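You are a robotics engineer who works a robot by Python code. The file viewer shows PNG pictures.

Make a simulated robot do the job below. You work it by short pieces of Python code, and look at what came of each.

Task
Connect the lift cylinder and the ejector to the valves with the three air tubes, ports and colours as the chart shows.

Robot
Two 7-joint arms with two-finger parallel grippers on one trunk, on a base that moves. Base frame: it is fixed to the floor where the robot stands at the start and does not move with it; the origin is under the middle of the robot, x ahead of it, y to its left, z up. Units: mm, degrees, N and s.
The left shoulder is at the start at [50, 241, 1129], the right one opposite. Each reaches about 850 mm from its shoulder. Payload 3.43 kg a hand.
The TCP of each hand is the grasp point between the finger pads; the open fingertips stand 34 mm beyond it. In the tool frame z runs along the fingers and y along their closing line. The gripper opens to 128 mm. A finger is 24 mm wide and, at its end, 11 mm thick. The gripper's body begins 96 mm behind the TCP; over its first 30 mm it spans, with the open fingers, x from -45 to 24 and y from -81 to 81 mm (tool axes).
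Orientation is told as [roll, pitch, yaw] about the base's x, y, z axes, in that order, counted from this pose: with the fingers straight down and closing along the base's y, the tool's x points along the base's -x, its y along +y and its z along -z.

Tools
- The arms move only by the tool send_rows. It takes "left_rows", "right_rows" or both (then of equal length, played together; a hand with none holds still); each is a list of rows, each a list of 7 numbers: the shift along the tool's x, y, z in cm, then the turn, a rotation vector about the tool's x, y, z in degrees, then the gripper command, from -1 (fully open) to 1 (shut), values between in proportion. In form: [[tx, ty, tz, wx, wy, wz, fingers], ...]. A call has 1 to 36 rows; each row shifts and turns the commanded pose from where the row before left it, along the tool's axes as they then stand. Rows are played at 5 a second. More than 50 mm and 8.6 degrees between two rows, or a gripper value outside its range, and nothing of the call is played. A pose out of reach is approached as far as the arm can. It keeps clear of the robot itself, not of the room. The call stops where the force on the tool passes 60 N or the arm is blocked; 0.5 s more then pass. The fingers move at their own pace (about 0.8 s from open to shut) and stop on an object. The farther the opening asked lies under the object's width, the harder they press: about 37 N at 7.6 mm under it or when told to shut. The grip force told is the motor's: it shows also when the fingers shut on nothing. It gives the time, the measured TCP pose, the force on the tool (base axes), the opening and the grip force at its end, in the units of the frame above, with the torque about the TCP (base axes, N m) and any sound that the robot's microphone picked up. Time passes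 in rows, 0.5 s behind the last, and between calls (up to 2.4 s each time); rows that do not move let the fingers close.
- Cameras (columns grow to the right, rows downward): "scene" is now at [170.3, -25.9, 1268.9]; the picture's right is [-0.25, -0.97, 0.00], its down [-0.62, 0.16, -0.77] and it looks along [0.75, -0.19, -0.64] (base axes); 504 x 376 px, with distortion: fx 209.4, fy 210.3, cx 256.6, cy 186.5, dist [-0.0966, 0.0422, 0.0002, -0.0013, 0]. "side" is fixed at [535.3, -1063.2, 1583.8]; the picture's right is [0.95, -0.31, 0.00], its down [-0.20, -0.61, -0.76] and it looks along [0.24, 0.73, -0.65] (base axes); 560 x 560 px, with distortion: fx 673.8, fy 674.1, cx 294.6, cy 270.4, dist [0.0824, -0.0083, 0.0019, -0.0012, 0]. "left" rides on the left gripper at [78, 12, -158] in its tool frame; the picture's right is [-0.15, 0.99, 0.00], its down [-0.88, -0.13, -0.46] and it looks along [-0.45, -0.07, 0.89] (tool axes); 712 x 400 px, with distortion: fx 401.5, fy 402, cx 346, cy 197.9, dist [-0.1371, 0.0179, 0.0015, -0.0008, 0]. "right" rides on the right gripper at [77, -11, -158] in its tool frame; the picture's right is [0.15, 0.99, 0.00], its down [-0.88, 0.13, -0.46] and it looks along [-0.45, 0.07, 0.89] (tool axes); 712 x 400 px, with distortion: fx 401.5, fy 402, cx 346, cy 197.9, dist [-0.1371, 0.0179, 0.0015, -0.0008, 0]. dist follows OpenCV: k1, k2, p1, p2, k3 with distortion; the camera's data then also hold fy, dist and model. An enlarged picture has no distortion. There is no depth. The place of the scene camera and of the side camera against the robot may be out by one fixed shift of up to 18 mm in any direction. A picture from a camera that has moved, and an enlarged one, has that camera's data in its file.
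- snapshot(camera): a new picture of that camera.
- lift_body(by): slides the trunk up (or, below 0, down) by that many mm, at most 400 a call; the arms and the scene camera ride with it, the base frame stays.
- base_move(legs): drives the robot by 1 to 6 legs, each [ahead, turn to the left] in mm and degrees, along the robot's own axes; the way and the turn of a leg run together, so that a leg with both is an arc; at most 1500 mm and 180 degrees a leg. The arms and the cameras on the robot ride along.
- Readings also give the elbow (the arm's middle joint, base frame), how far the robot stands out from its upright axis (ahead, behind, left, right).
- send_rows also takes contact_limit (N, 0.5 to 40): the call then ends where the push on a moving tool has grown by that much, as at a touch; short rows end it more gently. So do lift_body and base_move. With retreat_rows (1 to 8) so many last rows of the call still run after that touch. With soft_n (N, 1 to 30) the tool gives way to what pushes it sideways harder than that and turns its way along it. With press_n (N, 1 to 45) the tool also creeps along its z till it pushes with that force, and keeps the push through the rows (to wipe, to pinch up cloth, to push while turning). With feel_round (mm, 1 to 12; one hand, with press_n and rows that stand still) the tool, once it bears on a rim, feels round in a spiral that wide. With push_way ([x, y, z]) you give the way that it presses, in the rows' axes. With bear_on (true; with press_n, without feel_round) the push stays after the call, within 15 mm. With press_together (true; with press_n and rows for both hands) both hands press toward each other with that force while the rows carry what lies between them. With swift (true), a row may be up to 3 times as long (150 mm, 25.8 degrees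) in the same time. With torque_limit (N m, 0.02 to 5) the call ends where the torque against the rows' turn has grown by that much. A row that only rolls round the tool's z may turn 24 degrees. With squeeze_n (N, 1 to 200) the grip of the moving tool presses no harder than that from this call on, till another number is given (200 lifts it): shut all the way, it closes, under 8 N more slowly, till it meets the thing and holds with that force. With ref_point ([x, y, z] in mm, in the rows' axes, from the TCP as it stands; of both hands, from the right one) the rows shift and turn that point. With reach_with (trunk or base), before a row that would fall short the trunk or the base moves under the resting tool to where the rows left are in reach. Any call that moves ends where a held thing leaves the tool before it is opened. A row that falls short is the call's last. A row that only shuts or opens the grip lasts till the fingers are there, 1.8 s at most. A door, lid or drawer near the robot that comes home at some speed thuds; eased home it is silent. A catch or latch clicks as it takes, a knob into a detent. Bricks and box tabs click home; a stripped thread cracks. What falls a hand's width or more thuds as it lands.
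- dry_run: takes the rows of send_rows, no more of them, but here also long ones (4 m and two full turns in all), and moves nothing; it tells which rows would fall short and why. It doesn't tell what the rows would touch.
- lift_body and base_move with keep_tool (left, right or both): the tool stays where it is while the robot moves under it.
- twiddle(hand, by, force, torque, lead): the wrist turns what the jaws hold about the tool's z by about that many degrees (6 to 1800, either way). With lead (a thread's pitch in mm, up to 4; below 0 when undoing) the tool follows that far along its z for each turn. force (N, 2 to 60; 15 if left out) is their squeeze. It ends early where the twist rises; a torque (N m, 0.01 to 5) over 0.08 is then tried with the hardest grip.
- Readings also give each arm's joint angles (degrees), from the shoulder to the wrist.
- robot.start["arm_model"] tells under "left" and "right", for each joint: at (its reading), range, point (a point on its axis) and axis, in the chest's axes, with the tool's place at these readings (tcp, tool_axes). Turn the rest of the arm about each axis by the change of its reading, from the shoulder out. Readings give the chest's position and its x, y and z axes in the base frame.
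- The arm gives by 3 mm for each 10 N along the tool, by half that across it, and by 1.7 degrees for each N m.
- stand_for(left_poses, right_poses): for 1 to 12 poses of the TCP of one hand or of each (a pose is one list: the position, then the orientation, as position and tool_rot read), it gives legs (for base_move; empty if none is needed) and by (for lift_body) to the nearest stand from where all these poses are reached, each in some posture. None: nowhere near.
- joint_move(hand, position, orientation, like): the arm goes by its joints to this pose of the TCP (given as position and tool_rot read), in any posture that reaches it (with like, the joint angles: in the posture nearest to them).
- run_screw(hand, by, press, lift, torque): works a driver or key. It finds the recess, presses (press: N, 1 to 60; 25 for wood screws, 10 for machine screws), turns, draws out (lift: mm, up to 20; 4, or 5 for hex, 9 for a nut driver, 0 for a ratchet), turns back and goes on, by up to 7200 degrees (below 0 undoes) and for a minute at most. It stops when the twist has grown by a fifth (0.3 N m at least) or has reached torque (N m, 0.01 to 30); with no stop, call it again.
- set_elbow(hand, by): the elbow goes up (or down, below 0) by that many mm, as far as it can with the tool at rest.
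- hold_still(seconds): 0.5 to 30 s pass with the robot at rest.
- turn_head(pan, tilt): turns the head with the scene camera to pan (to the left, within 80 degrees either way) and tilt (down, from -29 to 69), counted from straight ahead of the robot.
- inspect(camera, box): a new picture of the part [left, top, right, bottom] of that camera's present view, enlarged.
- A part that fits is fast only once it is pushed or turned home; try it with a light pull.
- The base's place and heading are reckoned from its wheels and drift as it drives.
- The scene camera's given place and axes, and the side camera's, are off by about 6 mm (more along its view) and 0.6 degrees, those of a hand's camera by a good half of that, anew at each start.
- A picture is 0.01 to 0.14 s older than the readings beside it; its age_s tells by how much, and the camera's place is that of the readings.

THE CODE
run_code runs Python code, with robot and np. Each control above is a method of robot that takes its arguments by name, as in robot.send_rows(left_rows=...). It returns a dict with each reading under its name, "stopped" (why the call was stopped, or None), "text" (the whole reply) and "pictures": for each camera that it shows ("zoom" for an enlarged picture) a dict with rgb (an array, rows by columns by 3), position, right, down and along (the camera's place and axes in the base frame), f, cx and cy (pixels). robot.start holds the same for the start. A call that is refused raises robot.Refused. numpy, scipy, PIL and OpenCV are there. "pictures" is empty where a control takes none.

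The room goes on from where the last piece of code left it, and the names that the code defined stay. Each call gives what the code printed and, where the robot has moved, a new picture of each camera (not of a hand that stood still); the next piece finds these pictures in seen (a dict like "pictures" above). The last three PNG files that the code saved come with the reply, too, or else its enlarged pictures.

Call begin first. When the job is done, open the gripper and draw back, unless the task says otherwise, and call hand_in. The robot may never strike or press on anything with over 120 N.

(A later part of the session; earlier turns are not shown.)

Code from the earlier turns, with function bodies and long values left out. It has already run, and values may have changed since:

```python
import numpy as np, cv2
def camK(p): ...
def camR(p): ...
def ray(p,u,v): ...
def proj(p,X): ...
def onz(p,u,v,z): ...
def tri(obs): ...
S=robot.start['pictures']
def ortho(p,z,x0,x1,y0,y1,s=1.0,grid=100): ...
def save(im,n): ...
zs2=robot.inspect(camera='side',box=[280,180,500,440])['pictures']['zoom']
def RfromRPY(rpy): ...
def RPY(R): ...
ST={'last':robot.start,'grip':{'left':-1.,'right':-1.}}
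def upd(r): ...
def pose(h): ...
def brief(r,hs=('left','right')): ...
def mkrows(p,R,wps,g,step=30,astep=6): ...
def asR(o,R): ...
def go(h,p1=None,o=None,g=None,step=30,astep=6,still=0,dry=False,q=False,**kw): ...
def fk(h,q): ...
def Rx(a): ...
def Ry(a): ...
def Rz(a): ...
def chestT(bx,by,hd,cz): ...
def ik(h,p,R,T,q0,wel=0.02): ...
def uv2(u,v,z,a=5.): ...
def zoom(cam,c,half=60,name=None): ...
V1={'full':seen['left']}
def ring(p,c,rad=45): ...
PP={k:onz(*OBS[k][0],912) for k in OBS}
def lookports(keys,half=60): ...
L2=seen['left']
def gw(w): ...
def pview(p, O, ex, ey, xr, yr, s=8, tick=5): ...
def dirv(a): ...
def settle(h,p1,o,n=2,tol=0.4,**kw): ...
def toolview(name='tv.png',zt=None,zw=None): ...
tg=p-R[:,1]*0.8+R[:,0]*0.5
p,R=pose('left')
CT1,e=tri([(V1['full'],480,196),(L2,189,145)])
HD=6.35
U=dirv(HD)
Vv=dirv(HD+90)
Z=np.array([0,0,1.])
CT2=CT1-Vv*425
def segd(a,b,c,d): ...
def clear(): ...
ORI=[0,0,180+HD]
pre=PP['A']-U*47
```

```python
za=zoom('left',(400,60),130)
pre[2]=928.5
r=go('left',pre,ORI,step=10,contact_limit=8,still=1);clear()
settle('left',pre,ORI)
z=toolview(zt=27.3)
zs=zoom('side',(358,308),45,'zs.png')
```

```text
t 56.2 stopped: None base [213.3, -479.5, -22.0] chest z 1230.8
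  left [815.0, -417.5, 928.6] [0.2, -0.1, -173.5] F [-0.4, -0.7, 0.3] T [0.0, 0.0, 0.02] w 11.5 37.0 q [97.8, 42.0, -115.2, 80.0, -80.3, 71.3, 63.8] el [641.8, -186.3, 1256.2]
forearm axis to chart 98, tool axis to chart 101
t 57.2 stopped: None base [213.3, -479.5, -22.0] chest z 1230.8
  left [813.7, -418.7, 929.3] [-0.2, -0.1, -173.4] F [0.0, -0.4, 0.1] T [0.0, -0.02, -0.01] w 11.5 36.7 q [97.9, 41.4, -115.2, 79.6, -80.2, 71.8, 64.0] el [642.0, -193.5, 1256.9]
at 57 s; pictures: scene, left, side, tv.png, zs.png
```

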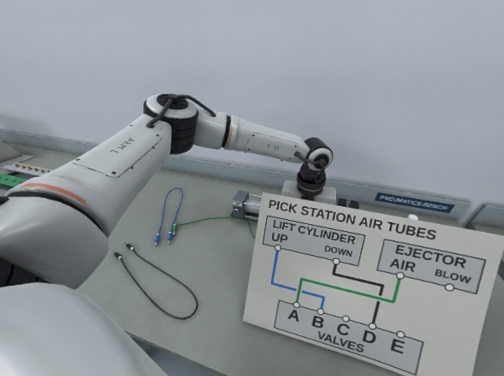

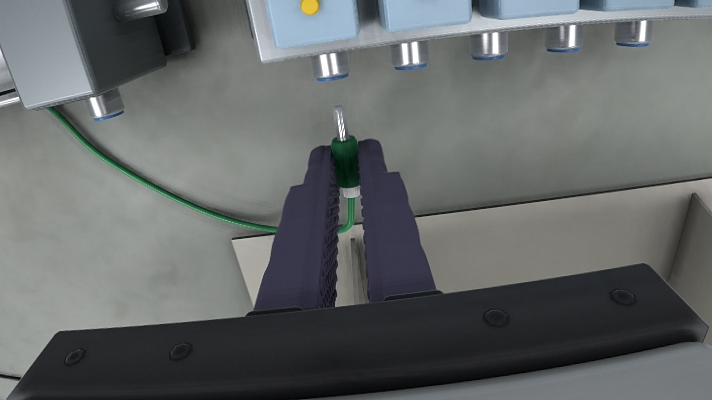

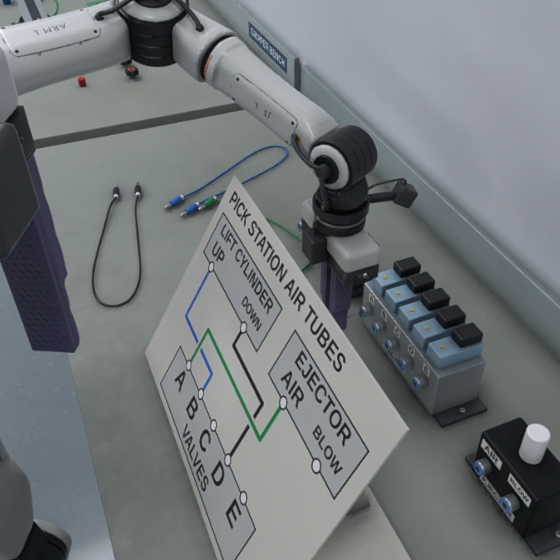

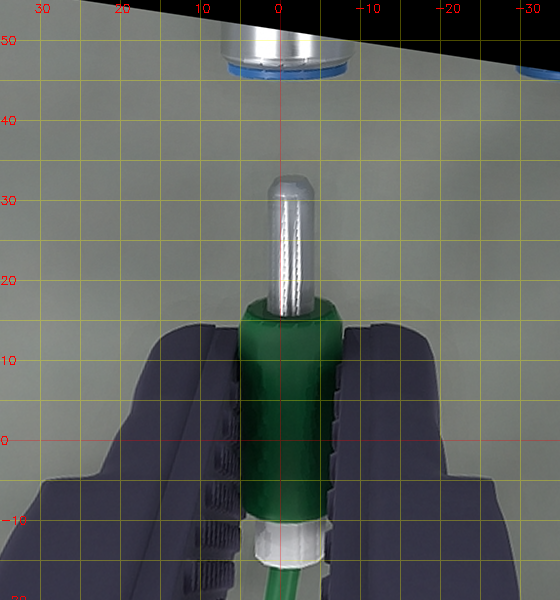

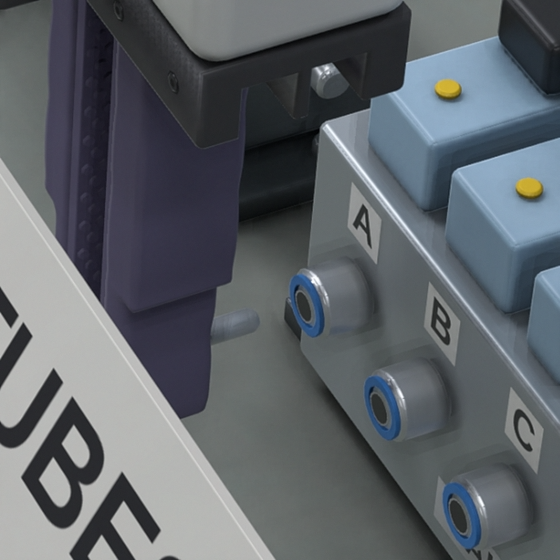

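```python
CAMP=np.array([78.,12,-158])
def _axes():
    Rs=[]
    for pic,rr in [(robot.start['pictures']['left'],robot.start)]:
        Rs.append(RfromRPY(rr['left_tool_rot']).T@camR(pic))
    return Rs[0]
al=np.array([-0.4517,-0.0671,0.8897]);
CR=_axes();print(CR, RfromRPY(robot.start['left_tool_rot']).T@(robot.start['pictures']['left']['position']-np.array(robot.start['left_position'])))
def intool(z):
    q=dict(z);q['position']=CAMP;q['right'],q['down'],q['along']=CR.T;return q
def tv(zt=27.3,xr=(-15,55),yr=(-25,25),s=10):
    z=intool(zoom('left',(342,120),135))
    return pview(z,[0,0,zt],np.array([1.,0,0]),np.array([0,-1.,0]),xr,yr,s)
SP={'UP':(zs2,87,100),'DOWN':(zs2,148,185),'A':(zs2,222,286),'B':(zs2,248,320),'D':(zs2,304,398),'AIR':(S['side'],481,468)}
def sv(k,s=10):
    O=onz(*SP[k],908);c=proj(S['side'],O-dirv(5)*8)[0]
    z=zoom('side',c,45);c1=ring(z,proj(z,O)[0],38)
    O=onz(z,*c1,908)
    return pview(z,O,Z,-dirv(5),(-35,35),(-15,35),s)
def both(k,zt=27.3):
    a=tv(zt);b=sv(k);save(np.hstack([a,b]),'b.png')
def rel(d=(0,0,0),w=(0,0,0),n=1,still=0,g=None,q=False,**kw):
    if g is None: g=ST['grip']['left']
    ST['grip']['left']=g
    rows=[[d[0]/10/n,d[1]/10/n,d[2]/10/n,w[0]/n,w[1]/n,w[2]/n,g]]*n+[[0,0,0,0,0,0,g]]*still
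    r=upd(robot.send_rows(left_rows=rows,**kw))
    if not q: brief(r,('left',))
    return r
r=rel((10,-0.3,0),n=4,still=2,contact_limit=5)
both('A')
```

```text
[[-0.15 -0.88 -0.45]
 [ 0.99 -0.13 -0.07]
 [ 0.   -0.46  0.89]] [  77.88    9.91 -158.88]
t 58.6 stopped: None base [213.3, -479.5, -22.0] chest z 1230.8
  left [824.4, -417.6, 929.2] [-0.2, -0.1, -173.4] F [0.3, 0.6, -0.5] T [0.01, 0.02, -0.01] w 11.5 36.9 q [97.3, 40.7, -114.8, 76.7, -79.6, 72.2, 61.8] el [644.0, -191.9, 1254.5]
at 59 s; pictures: scene, left, side, b.png
```

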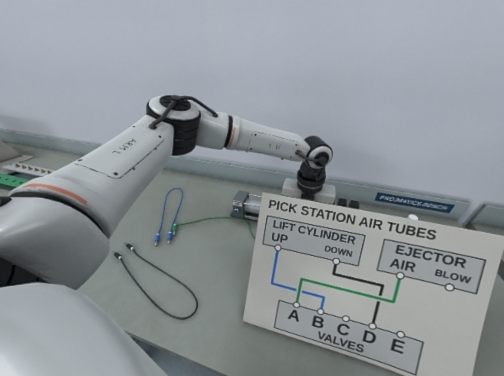

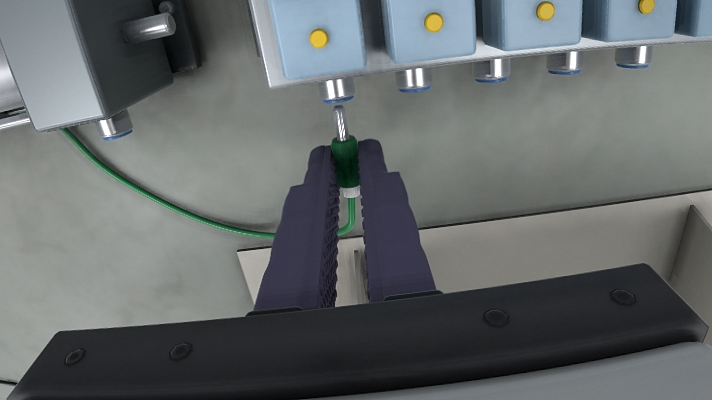

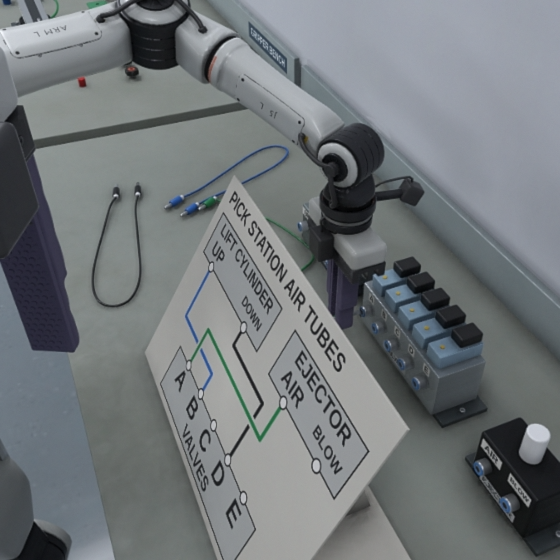

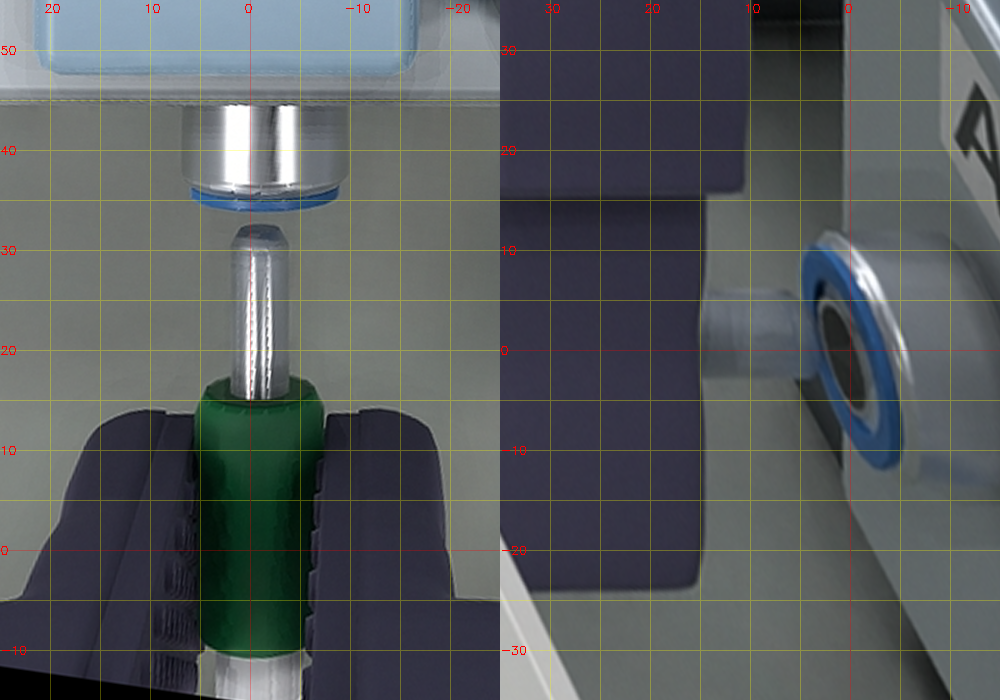

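```python
r=rel((0,0.55,1.5),n=1,still=2)
both('A')
```

```text
t 59.3 stopped: None base [213.3, -479.5, -22.0] chest z 1230.8
  left [825.7, -418.4, 928.1] [-0.2, 0.0, -173.4] F [0.2, -0.4, 0.1] T [-0.02, 0.0, 0.0] w 11.5 37.1 q [97.1, 40.5, -114.8, 76.4, -79.6, 72.1, 61.8] el [647.8, -194.1, 1254.7]
at 59 s; pictures: scene, side, b.png
```

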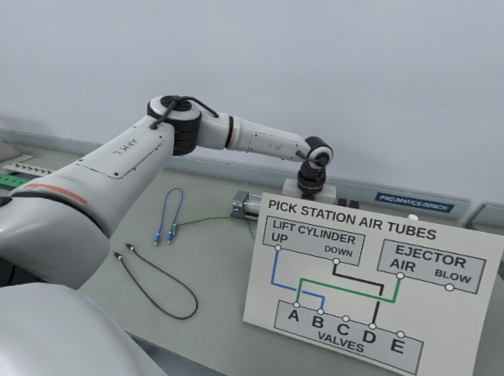

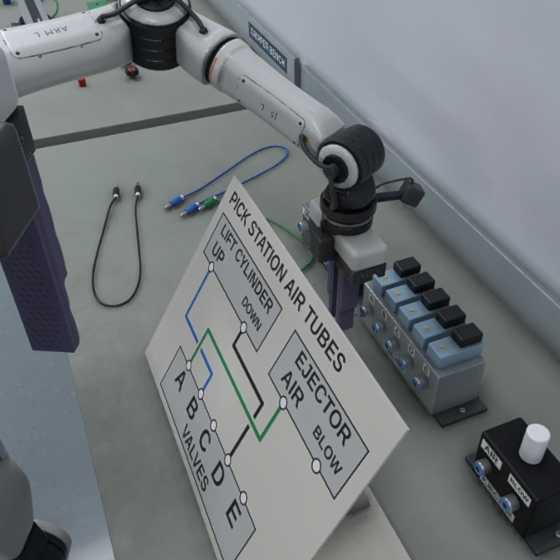

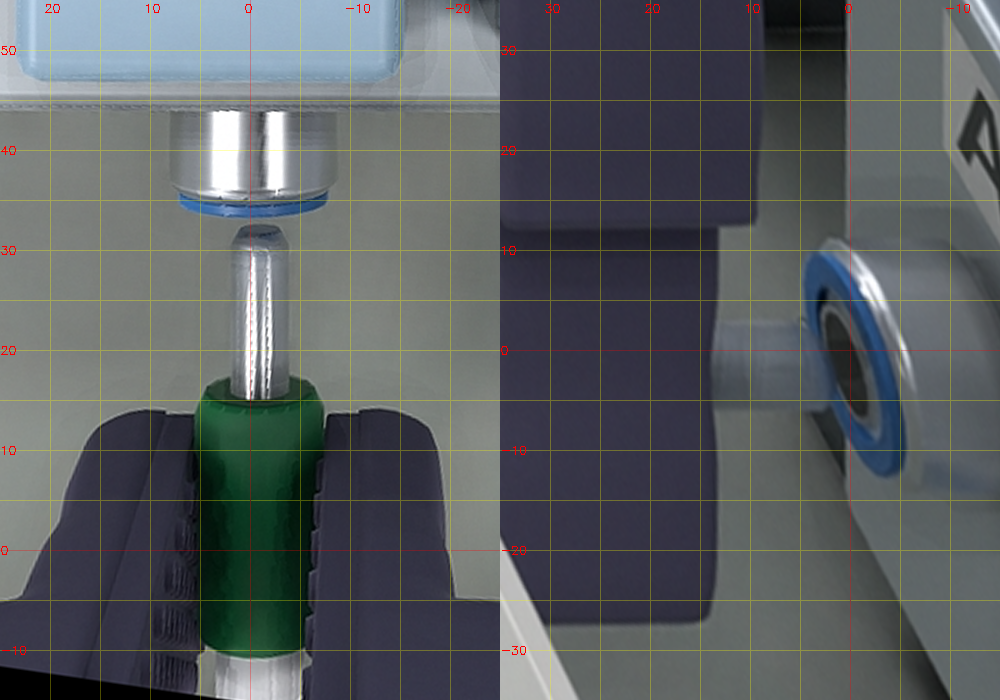

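```python
r=rel((0,-0.3,0.3),still=1,q=True)
p0,R=pose('left')
def push(total,stepmm=2,lim=25,way=1):
    d=0
    while d<total-1e-6:
        r=rel((way*stepmm,0,0),n=1,still=2,q=True,contact_limit=30);d+=stepmm
        p,R=pose('left');F=R.T@np.array(r['left_force'])
        extra=[l for l in r['text'].split('\n') if l.split(':')[0] not in r or 'sound' in l]
        print('cmd %.1f'%d,'moved',(R.T@(p-p0)).round(1),'F',F.round(1),'T',(R.T@np.array(r['left_ft_torque'])).round(2),r['stopped'],extra)
        if abs(F[0])>lim or np.hypot(F[1],F[2])>12 or r['stopped']: break
    return r
r=push(12,2,10)
both('A')
```

```text
cmd 2.0 moved [ 0.2 -1.3  1.5] F [ 0.4 -0.7 -0.5] T [ 0.01 -0.01  0.  ] None []
cmd 4.0 moved [ 3.3 -0.5  0.3] F [-0.3 -0.  -0.9] T [0.01 0.01 0.01] None []
cmd 6.0 moved [ 4.9 -1.7  1.3] F [0.1 1.  0.8] T [ 0.02 -0.04  0.02] None []
cmd 8.0 moved [ 6.8 -1.7  0.2] F [-2.5 -0.2  0.3] T [ 0.01 -0.07 -0.03] None []
cmd 10.0 moved [ 6.  -1.2  1.2] F [-3.7 -0.3 -0.1] T [-0.   -0.08 -0.01] None []
cmd 12.0 moved [ 9.6 -0.7  0.6] F [-2.9 -0.1  0. ] T [ 0.01 -0.09 -0.02] None []
at 65 s; pictures: scene, left, side, b.png
```

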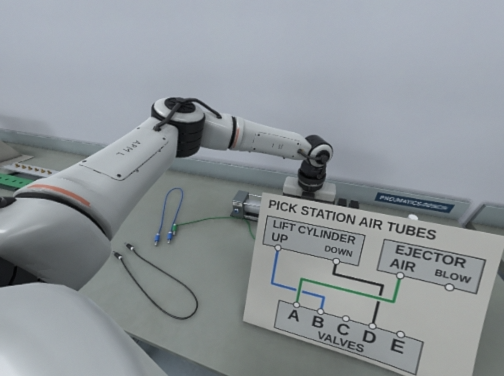

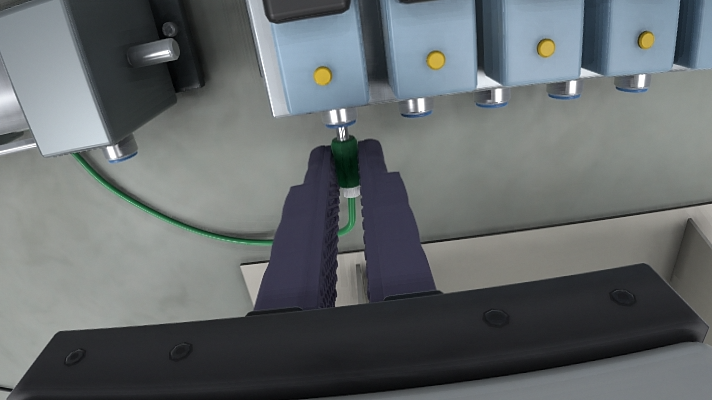

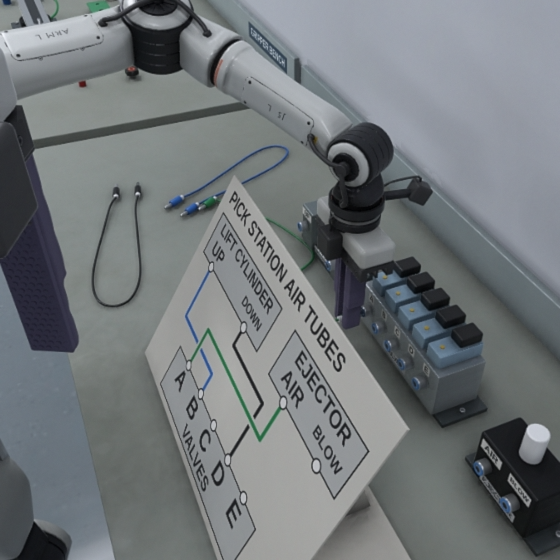

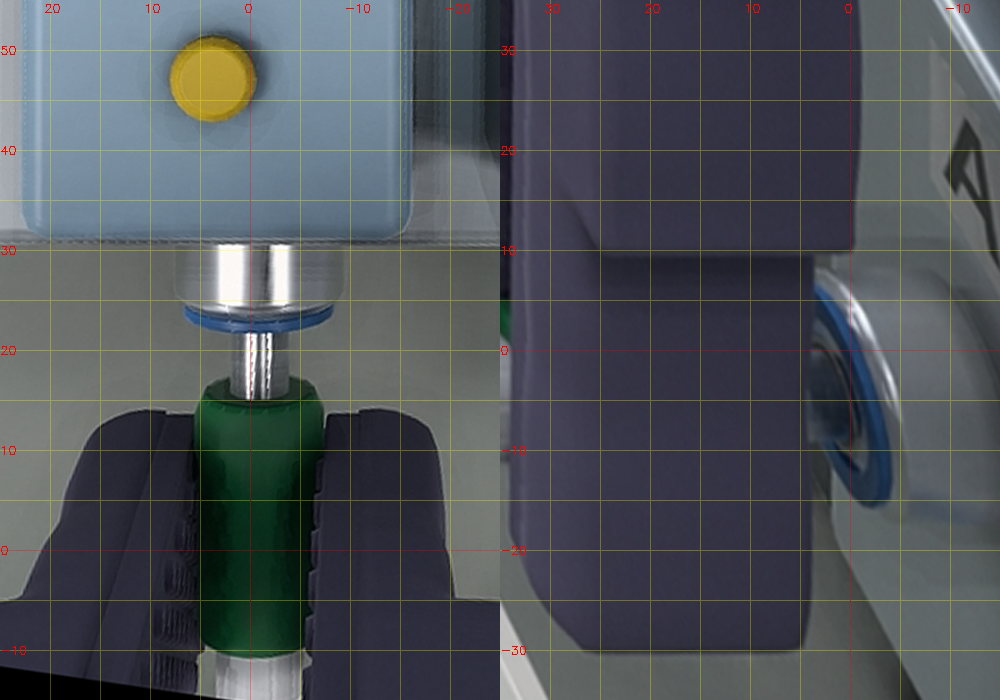

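```python
r=push(12,1.5,22)
both('A');print(r['text'])
```

```text
cmd 1.5 moved [11.6 -2.   1.4] F [-3.6 -1.1 -0.2] T [-0.01 -0.1  -0.03] None []
cmd 3.0 moved [12.1 -2.1  1.2] F [-5.  -1.  -0.3] T [ 0.03 -0.18 -0.02] None []
cmd 4.5 moved [12.1 -0.4  1.9] F [-6.4 -1.1 -1. ] T [ 0.03 -0.19 -0.05] None []
cmd 6.0 moved [12.6 -0.3  1.8] F [-8.  -2.1 -0.2] T [ 0.09 -0.2  -0.07] None []
cmd 7.5 moved [13.  -0.4  1. ] F [-10.4  -0.8   0.6] T [ 0.01 -0.27 -0.04] None []
cmd 9.0 moved [13.3 -0.3  1. ] F [-11.7  -2.5  -0.9] T [ 0.02 -0.27 -0.07] None []
cmd 10.5 moved [14.2 -1.2  0.5] F [-13.9  -2.3  -0.8] T [ 0.09 -0.32 -0.01] None []
cmd 12.0 moved [18.4 -1.7 -0.8] F [-10.   -2.    0.3] T [ 0.01 -0.27 -0.04] None []
Traceback (most recent call last):
  File "code28", line 3, in <module>
    both('A');print(r['text'])
    ~~~~^^^^^
  File "code25", line 22, in both
    a=tv(zt);b=sv(k);save(np.hstack([a,b]),'b.png')
               ~~^^^
  File "code25", line 19, in sv
    O=onz(z,*c1,908)
TypeError: Value after * must be an iterable, not NoneType
at 71 s; pictures: scene, left, side, 135_zoom.png, 136_zoom.png
```

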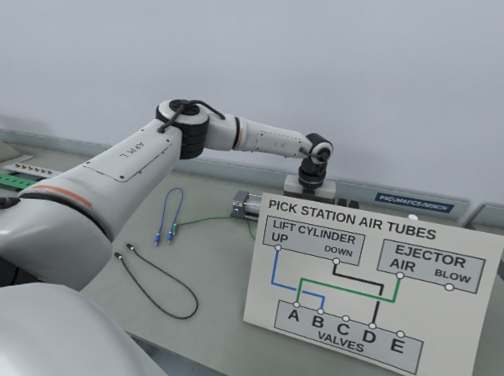

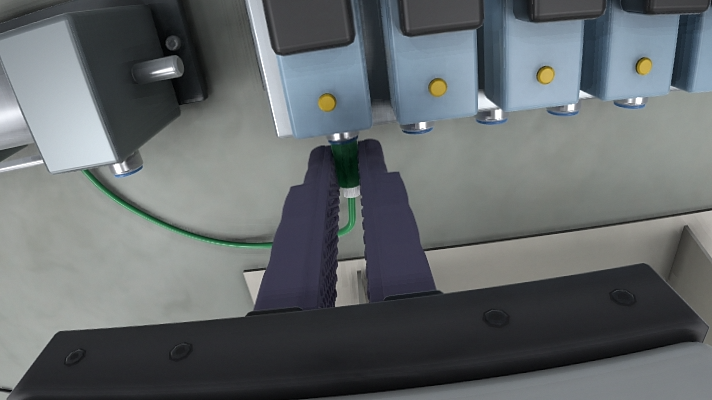

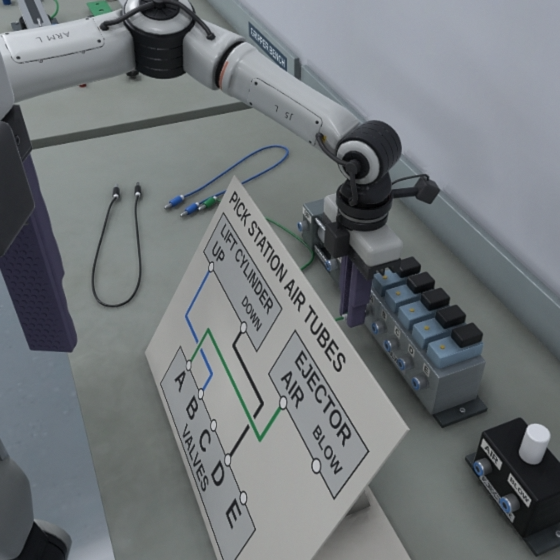

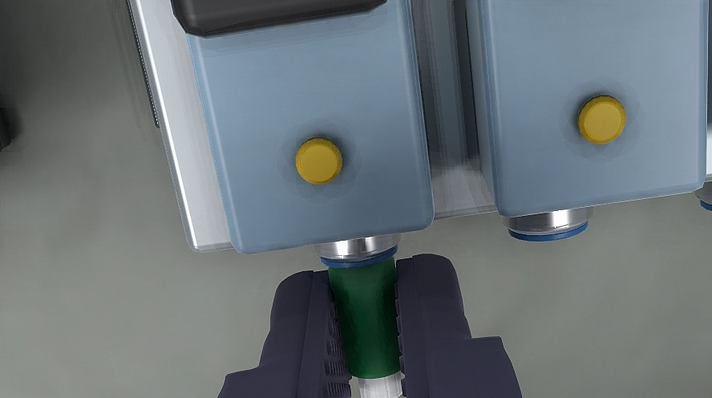

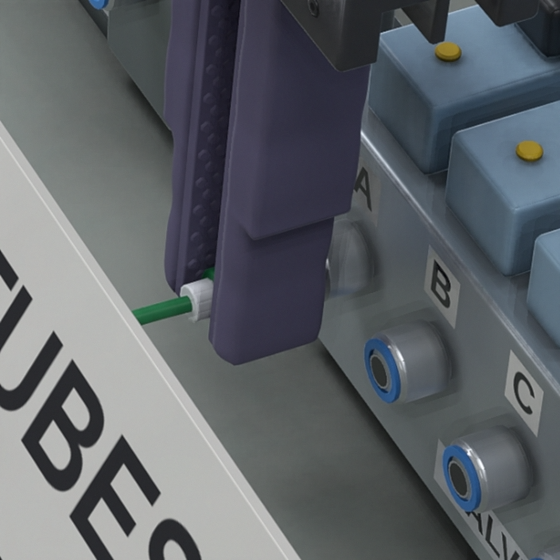

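```python
print(ST['last']['text'])
def sv(k,s=10):
    O=onz(*SP[k],908);c=proj(S['side'],O-dirv(5)*8)[0]
    z=zoom('side',c,45)
    return pview(z,O,Z,-dirv(5),(-35,35),(-15,35),s)
r=push(6,1.5,19)
a=tv()
print('pull')
def pull(lim=6,maxd=30):
    d=0
    while d<maxd:
        F=pose('left')[1].T@np.array(ST['last']['left_force'])
        st=3 if F[0]<-4 else 1.5
        r=rel((-st,0,0),still=2,q=True,contact_limit=30);d+=st
        p,R=pose('left');F=R.T@np.array(r['left_force'])
        print('cmd -%.1f'%d,'moved',(R.T@(p-p0)).round(1),'F',F.round(1),r['stopped'])
        if F[0]>lim or r['stopped']: break
pull()
save(np.hstack([a,tv()]),'b.png')
```

```text
t: 71.2
left_position: [843.8, -414.6, 928.7]
left_tool_rot: [-0.2, -1.0, -173.5]
left_force: [-10.2, 0.9, -0.1]
left_mean force: [-10.36, 0.07, 0.19]
left_ft_torque: [-0.02, 0.27, 0.04]
left_grip_width: 11.5
left_gripper_force: 36.6
left_joint angles: [95.4, 38.1, -113.5, 68.6, -77.4, 73.7, 56.3]
left_elbow: [648.6, -206.6, 1247.1]
right_position: [482.9, -825.1, 1326.3]
right_tool_rot: [0.2, 0.1, -22.2]
right_force: [0.5, 0.0, -0.4]
right_mean force: [-0.33, 0.3, 0.24]
right_ft_torque: [-0.02, 0.0, 0.01]
right_grip_width: 127.9
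right_gripper_force: 0.0
right_joint angles: [141.6, 39.2, -100.1, 87.0, -49.9, 114.1, -126.9]
right_elbow: [243.6, -950.5, 1426.6]
left joints allow a turn about the tool's z of: [230.0, -120.0]
trunk travel left (down, up): [-399.0, 2.0]
robot x, y, heading: [213.3, -479.5, -22.0]
stands out: [662.0, 280.0, 487.0, 490.0]
chest position: [207.9, -479.2, 1231.7]
chest axes: [[0.9263, -0.3767, 0.001], [0.3767, 0.9263, 0.0004], [-0.0011, 0.0, 1.0]]
head pan, tilt: [45.0, 35.0]
heard: snap
cmd 1.5 moved [18.5 -1.7 -1. ] F [-12.9  -2.3  -0.6] T [ 0.05 -0.27 -0.07] None []
cmd 3.0 moved [18.6 -1.8 -1.1] F [-15.1  -0.7  -1.1] T [ 0.05 -0.32 -0.03] None []
cmd 4.5 moved [18.7 -1.7 -1.2] F [-17.5  -3.2  -0.8] T [ 0.09 -0.37 -0.05] None []
cmd 6.0 moved [18.8 -1.7 -1.3] F [-19.4  -3.   -1.4] T [ 0.03 -0.4  -0.03] None []
pull
cmd -3.0 moved [18.6 -1.8 -1. ] F [-15.7  -2.3  -1.6] None
cmd -6.0 moved [18.5 -1.7 -0.8] F [-10.5  -2.   -0. ] None
cmd -9.0 moved [18.3 -1.7 -0.5] F [-4.4 -2.2  1. ] None
cmd -12.0 moved [18.1 -1.8 -0.2] F [2.3 0.1 1.4] None
cmd -13.5 moved [18.  -1.9 -0.2] F [4.9 1.  2.6] None
cmd -15.0 moved [17.7 -1.5  1.5] F [8.2 0.8 3. ] None
at 79 s; pictures: scene, side, b.png
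```

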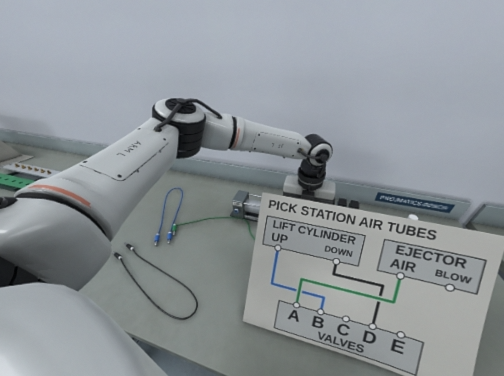

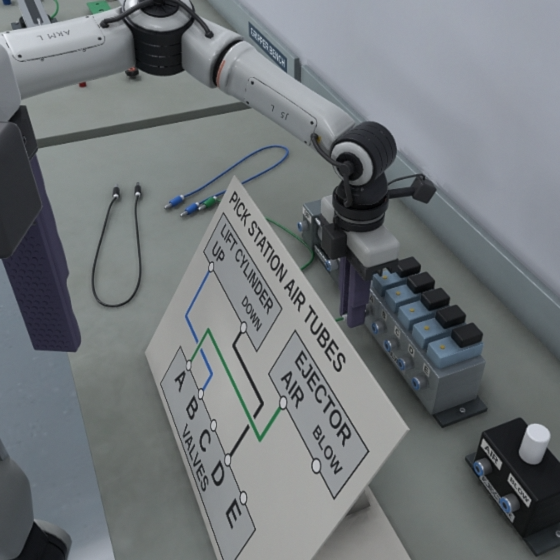

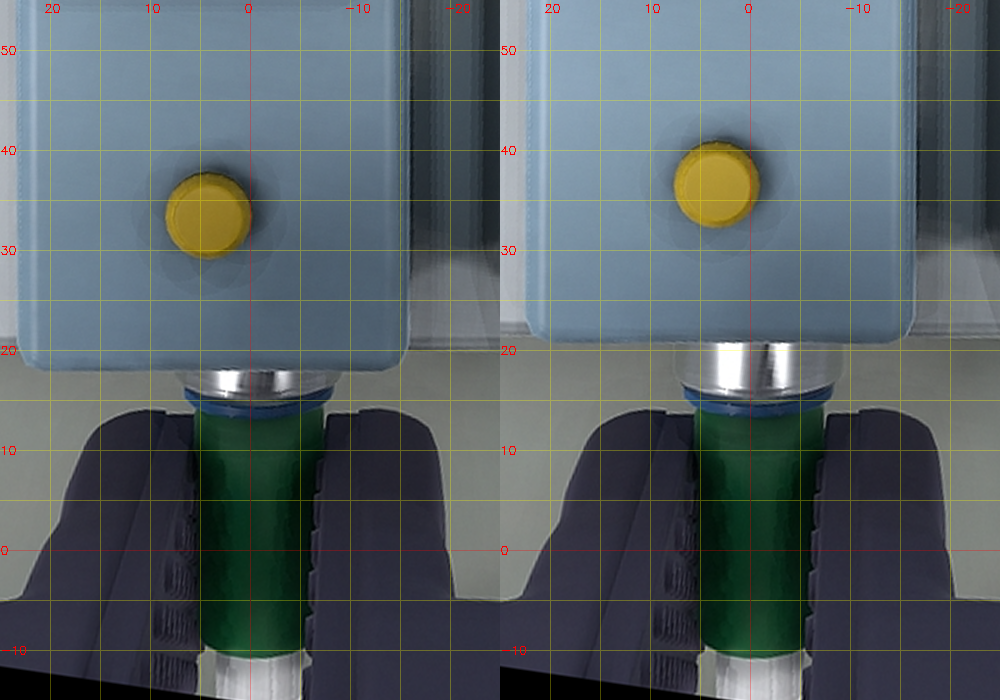

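```python
r=rel((4,0,0),still=2)
r=rel(g=gw(26),still=3)
r=rel((-3,0,0),still=0,q=True)
p,R=pose('left')
r=go('left',p*[1,1,0]+[0,0,1010]-U*5,ORI,step=15,contact_limit=8);clear()
zA=zoom('side',(350,315),45,'zs.png')
r=go('left',[780,-200,1030],[0,0,140],step=25)
r=go('left',[730,-40,1000],[0,0,50],step=25,g=gw(40))
```

```text
t 79.9 stopped: None base [213.2, -479.5, -22.0] chest z 1230.8
  left [843.4, -414.7, 927.1] [-0.1, -0.3, -173.4] F [1.3, 1.2, -1.7] T [-0.02, 0.02, 0.01] w 11.5 37.1 q [95.7, 38.8, -113.6, 70.3, -78.4, 73.0, 57.4] el [648.1, -202.7, 1248.0]
t 81.3 stopped: None base [213.3, -479.5, -22.0] chest z 1230.8
  left [843.4, -414.8, 927.1] [-0.1, -0.3, -173.4] F [-0.1, 0.1, -0.1] T [-0.01, 0.02, -0.01] w 25.8 0.1 q [95.6, 38.7, -113.6, 70.2, -78.4, 73.0, 57.4] el [645.7, -202.7, 1249.4]
t 85.6 stopped: None base [213.3, -479.5, -22.0] chest z 1231.1
  left [836.3, -417.3, 1010.4] [-0.1, -0.3, -173.4] F [-0.1, 0.7, -0.2] T [0.01, 0.06, -0.01] w 25.8 0.0 q [104.8, 40.7, -112.2, 74.4, -75.5, 81.4, 59.1] el [640.2, -194.2, 1288.0]
forearm axis to chart 161, tool axis to chart 122
t 88.1 stopped: None base [213.3, -479.5, -22.0] chest z 1231.1
  left [780.3, -198.5, 1029.0] [-0.1, 0.5, 140.0] F [-0.4, -0.2, 0.6] T [0.02, -0.02, 0.0] w 25.8 0.1 q [112.4, 78.3, -110.1, 95.3, -85.5, 90.9, -1.6] el [532.8, -23.7, 1252.6]
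t 91.9 stopped: None base [213.3, -479.5, -22.0] chest z 1227.9
  left [729.3, -39.9, 1000.3] [0.0, 0.2, 50.0] F [-0.1, -0.2, -0.6] T [0.0, 0.0, 0.01] w 39.8 0.0 q [117.9, 99.9, -111.2, 92.6, -94.3, 96.5, -114.6] el [437.2, 21.0, 1203.7]
at 92 s; pictures: scene, left, side, zs.png
```

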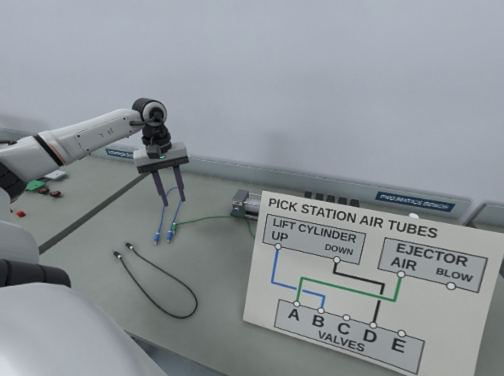

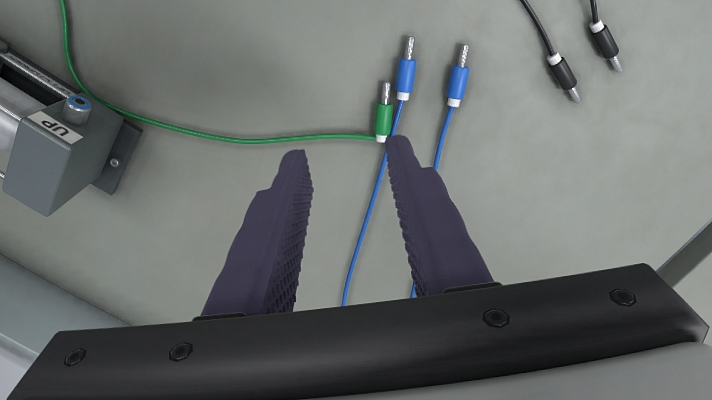

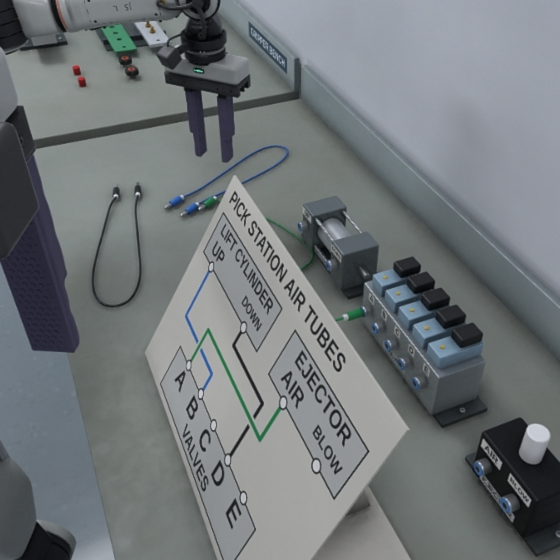

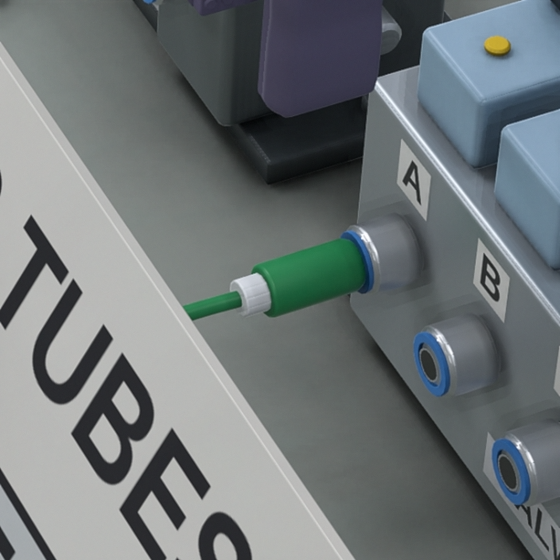

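```python
zq=zoom('left',(400,95),100,'zq.png')
zs=zoom('side',(200,203),45,'zs.png')
p,R=pose('left');O=onz(seen['left'],384,118,858.5)
save(pview(zq,O,R[:,0],-R[:,1],(-25,60),(-50,25),8),'tv.png');print(O)
```

```text
[714.45 -12.95 858.5 ]
at 92 s; pictures: zq.png, zs.png, tv.png
```

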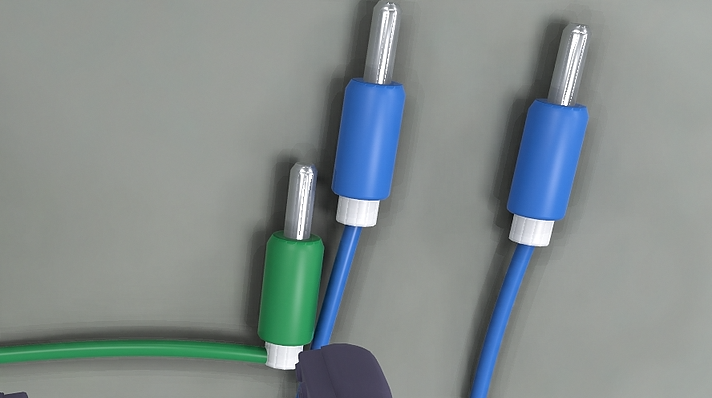

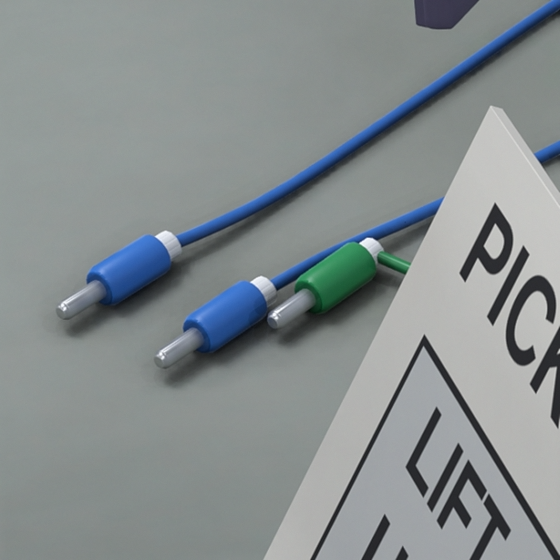

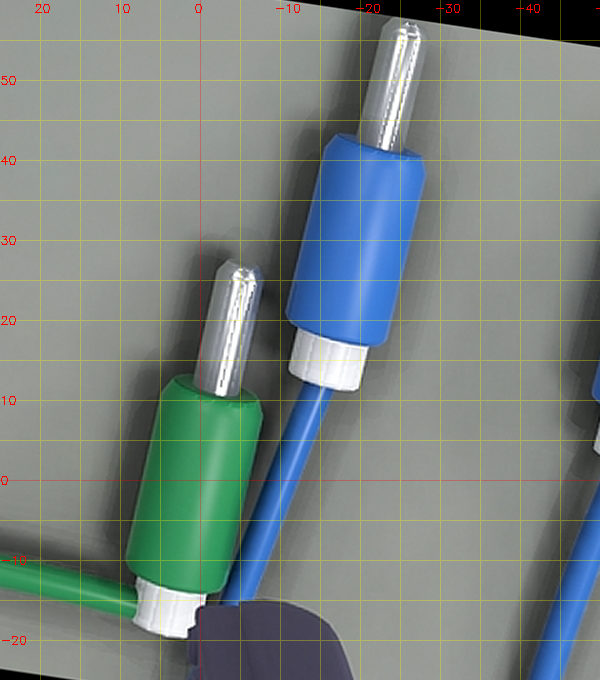

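```python
a=onz(zq,265,355,856);b=onz(zq,20,354,854);d=a-b;ang=np.degrees(np.arctan2(d[1],d[0]));print(a,b,ang)
tg=a-dirv(ang)*42;tg[2]=925
r=go('left',tg+[0,0,40],[0,0,ang],g=gw(24),step=20)
r=go('left',tg,[0,0,ang],step=15,still=1)
settle('left',tg,[0,0,ang],n=1)
z=toolview(zw=855)
```

```text
[731.11  -5.78 856.  ] [770.  -49.1 854. ] 131.91755041310904
t 95.0 stopped: None base [213.3, -479.5, -22.0] chest z 1227.9
  left [761.3, -37.1, 964.4] [0.0, -0.4, 131.7] F [0.7, -0.1, -0.5] T [-0.01, -0.02, 0.04] w 24.6 0.0 q [107.8, 93.4, -111.4, 84.4, -90.9, 86.6, -35.0] el [465.4, 6.2, 1220.3]
t 96.1 stopped: None base [213.3, -479.5, -22.0] chest z 1227.9
  left [758.4, -35.6, 925.0] [0.1, 0.1, 132.0] F [0.0, 1.3, -0.1] T [0.0, 0.01, 0.0] w 24.6 0.1 q [103.4, 93.1, -114.6, 83.8, -89.4, 78.8, -35.0] el [465.5, 10.2, 1222.0]
t 96.5 stopped: None base [213.3, -479.5, -22.0] chest z 1227.9
  left [758.3, -38.9, 925.5] [0.1, 0.1, 131.9] F [-0.8, 0.7, 0.3] T [0.0, 0.03, 0.0] w 24.6 0.0 q [103.4, 93.0, -114.5, 84.0, -89.4, 78.8, -34.8] el [465.6, 11.8, 1218.7]
at 97 s; pictures: scene, left, side, tv.png
```

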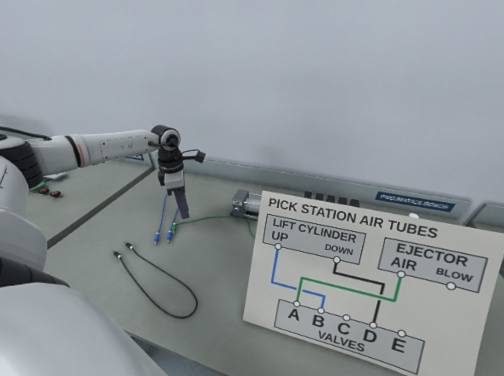

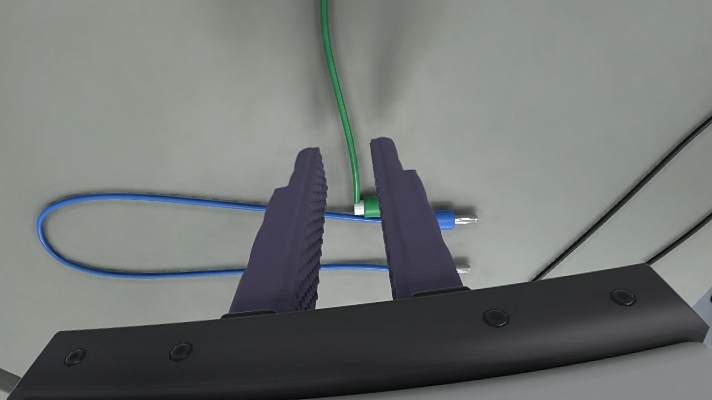

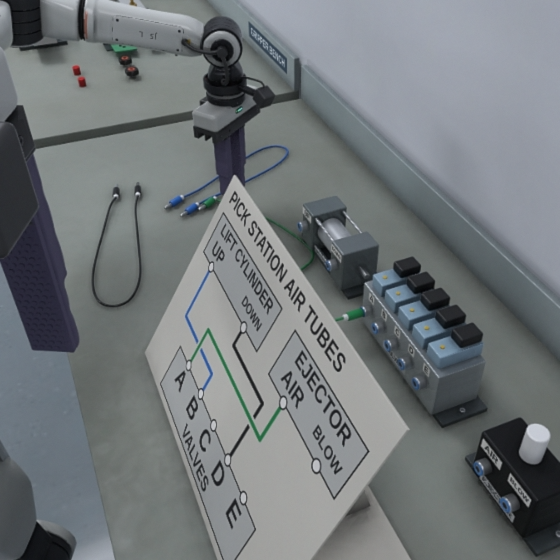

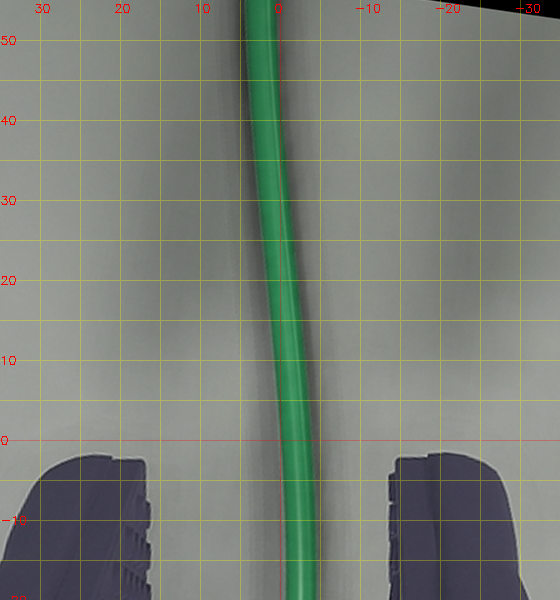

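```python
p,R=pose('left');tg=p+R[:,1]*1.8;tg[2]=884.6
r=go('left',tg,[0,0,132],step=8,contact_limit=4,still=1)
r=rel(g=gw(1.5),still=4,squeeze_n=8)
a=tv(31,xr=(-45,35))
r=rel((0,0,-6),still=0,q=True)
p,R=pose('left')
r=go('left',[745,-135,890],[0,0,125],step=8)
save(np.hstack([a,tv(31,xr=(-45,35))]),'b.png')
```

```text
t 98.5 stopped: None base [213.3, -479.5, -22.0] chest z 1227.9
  left [757.0, -39.7, 885.8] [-0.2, 0.2, 132.1] F [0.3, -0.2, 0.6] T [-0.03, 0.0, -0.02] w 24.6 0.1 q [98.5, 91.1, -118.0, 82.7, -87.8, 70.3, -34.5] el [475.6, 9.1, 1220.5]
t 101.3 stopped: None base [213.3, -479.5, -22.0] chest z 1227.9
  left [757.1, -39.7, 885.9] [-0.5, 0.1, 131.9] F [0.8, 0.0, -0.9] T [-0.02, 0.0, 0.0] w 3.5 6.6 q [98.3, 91.0, -117.8, 82.8, -88.0, 70.3, -34.3] el [474.6, 4.3, 1221.7]
t 104.9 stopped: None base [213.3, -479.5, -22.0] chest z 1227.9
  left [746.6, -135.5, 890.3] [0.3, -0.1, 124.9] F [-0.1, 0.1, 0.2] T [0.02, 0.02, -0.01] w 3.5 6.2 q [96.2, 87.1, -114.7, 96.5, -91.6, 71.7, -23.3] el [496.9, -1.3, 1225.1]
at 105 s; pictures: scene, left, side, b.png
```

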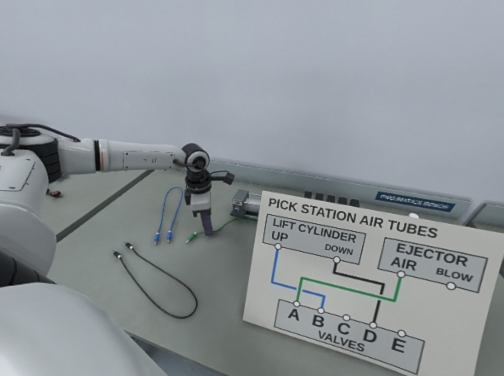

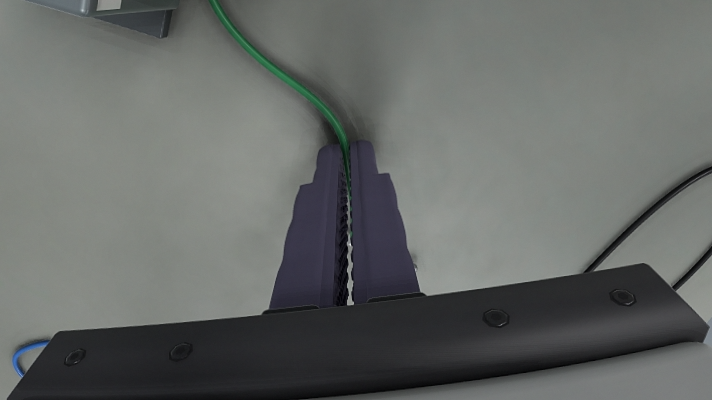

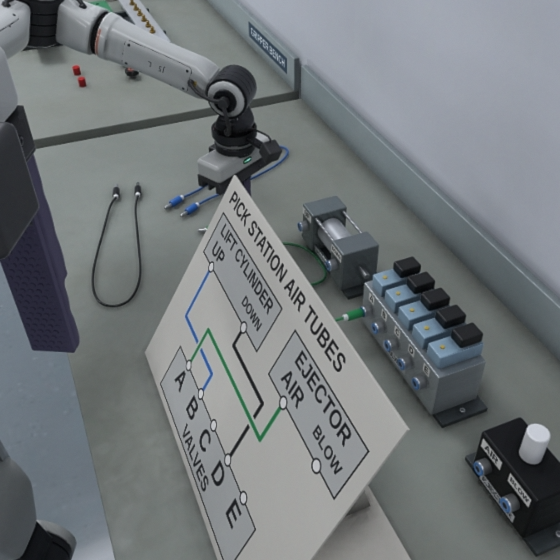

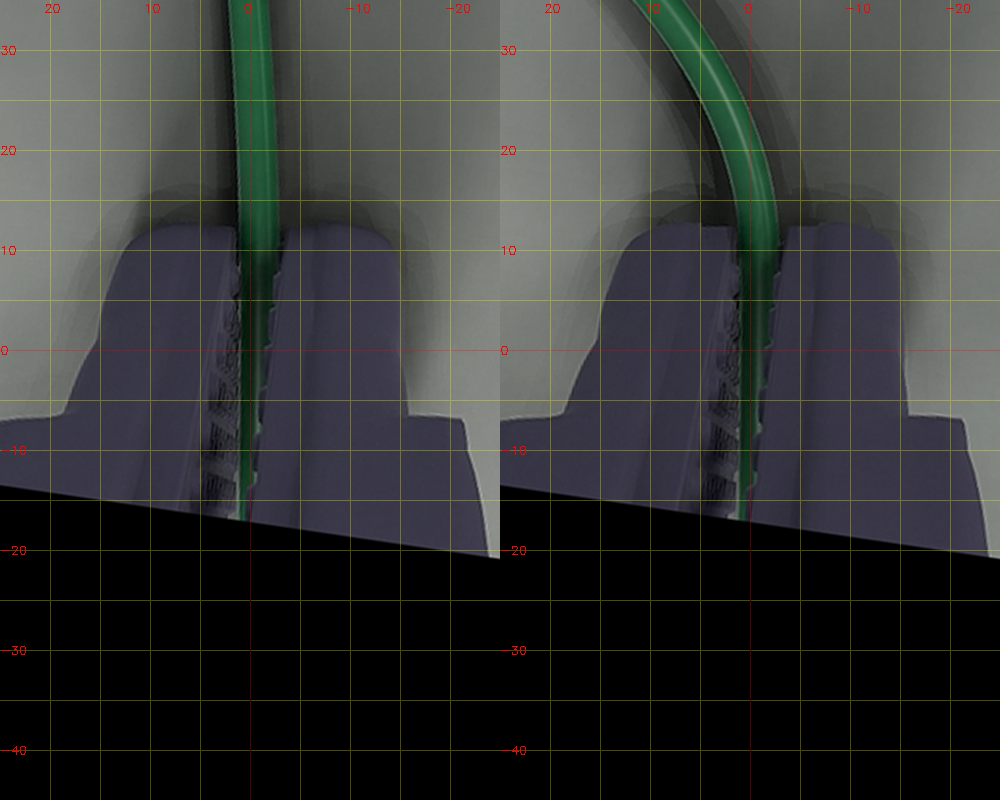

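```python
r=rel((0,0,3),still=1,q=True,contact_limit=4)
r=rel(g=gw(24),still=3,squeeze_n=40,q=True)
p,R=pose('left')
r=go('left',p+[0,0,70],step=15)
r=go('left',[720,-100,960],[0,0,30],g=gw(34),step=15,still=1)
```

```text
t 108.3 stopped: None base [213.3, -479.5, -22.0] chest z 1227.9
  left [746.1, -136.2, 958.1] [0.2, 0.0, 125.0] F [-0.1, 0.0, -0.1] T [0.02, 0.03, 0.04] w 23.7 0.1 q [100.9, 90.0, -106.8, 99.3, -90.7, 84.3, -23.4] el [482.2, 6.3, 1228.1]
t 111.9 stopped: None base [213.3, -479.5, -22.0] chest z 1221.3
  left [719.7, -100.2, 959.9] [0.0, -0.3, 29.8] F [0.0, -0.3, -0.3] T [0.03, -0.01, 0.0] w 33.2 0.1 q [95.3, 97.4, -99.5, 102.5, -91.8, 85.8, -122.9] el [447.0, 18.6, 1217.7]
at 112 s; pictures: scene, left, side
```

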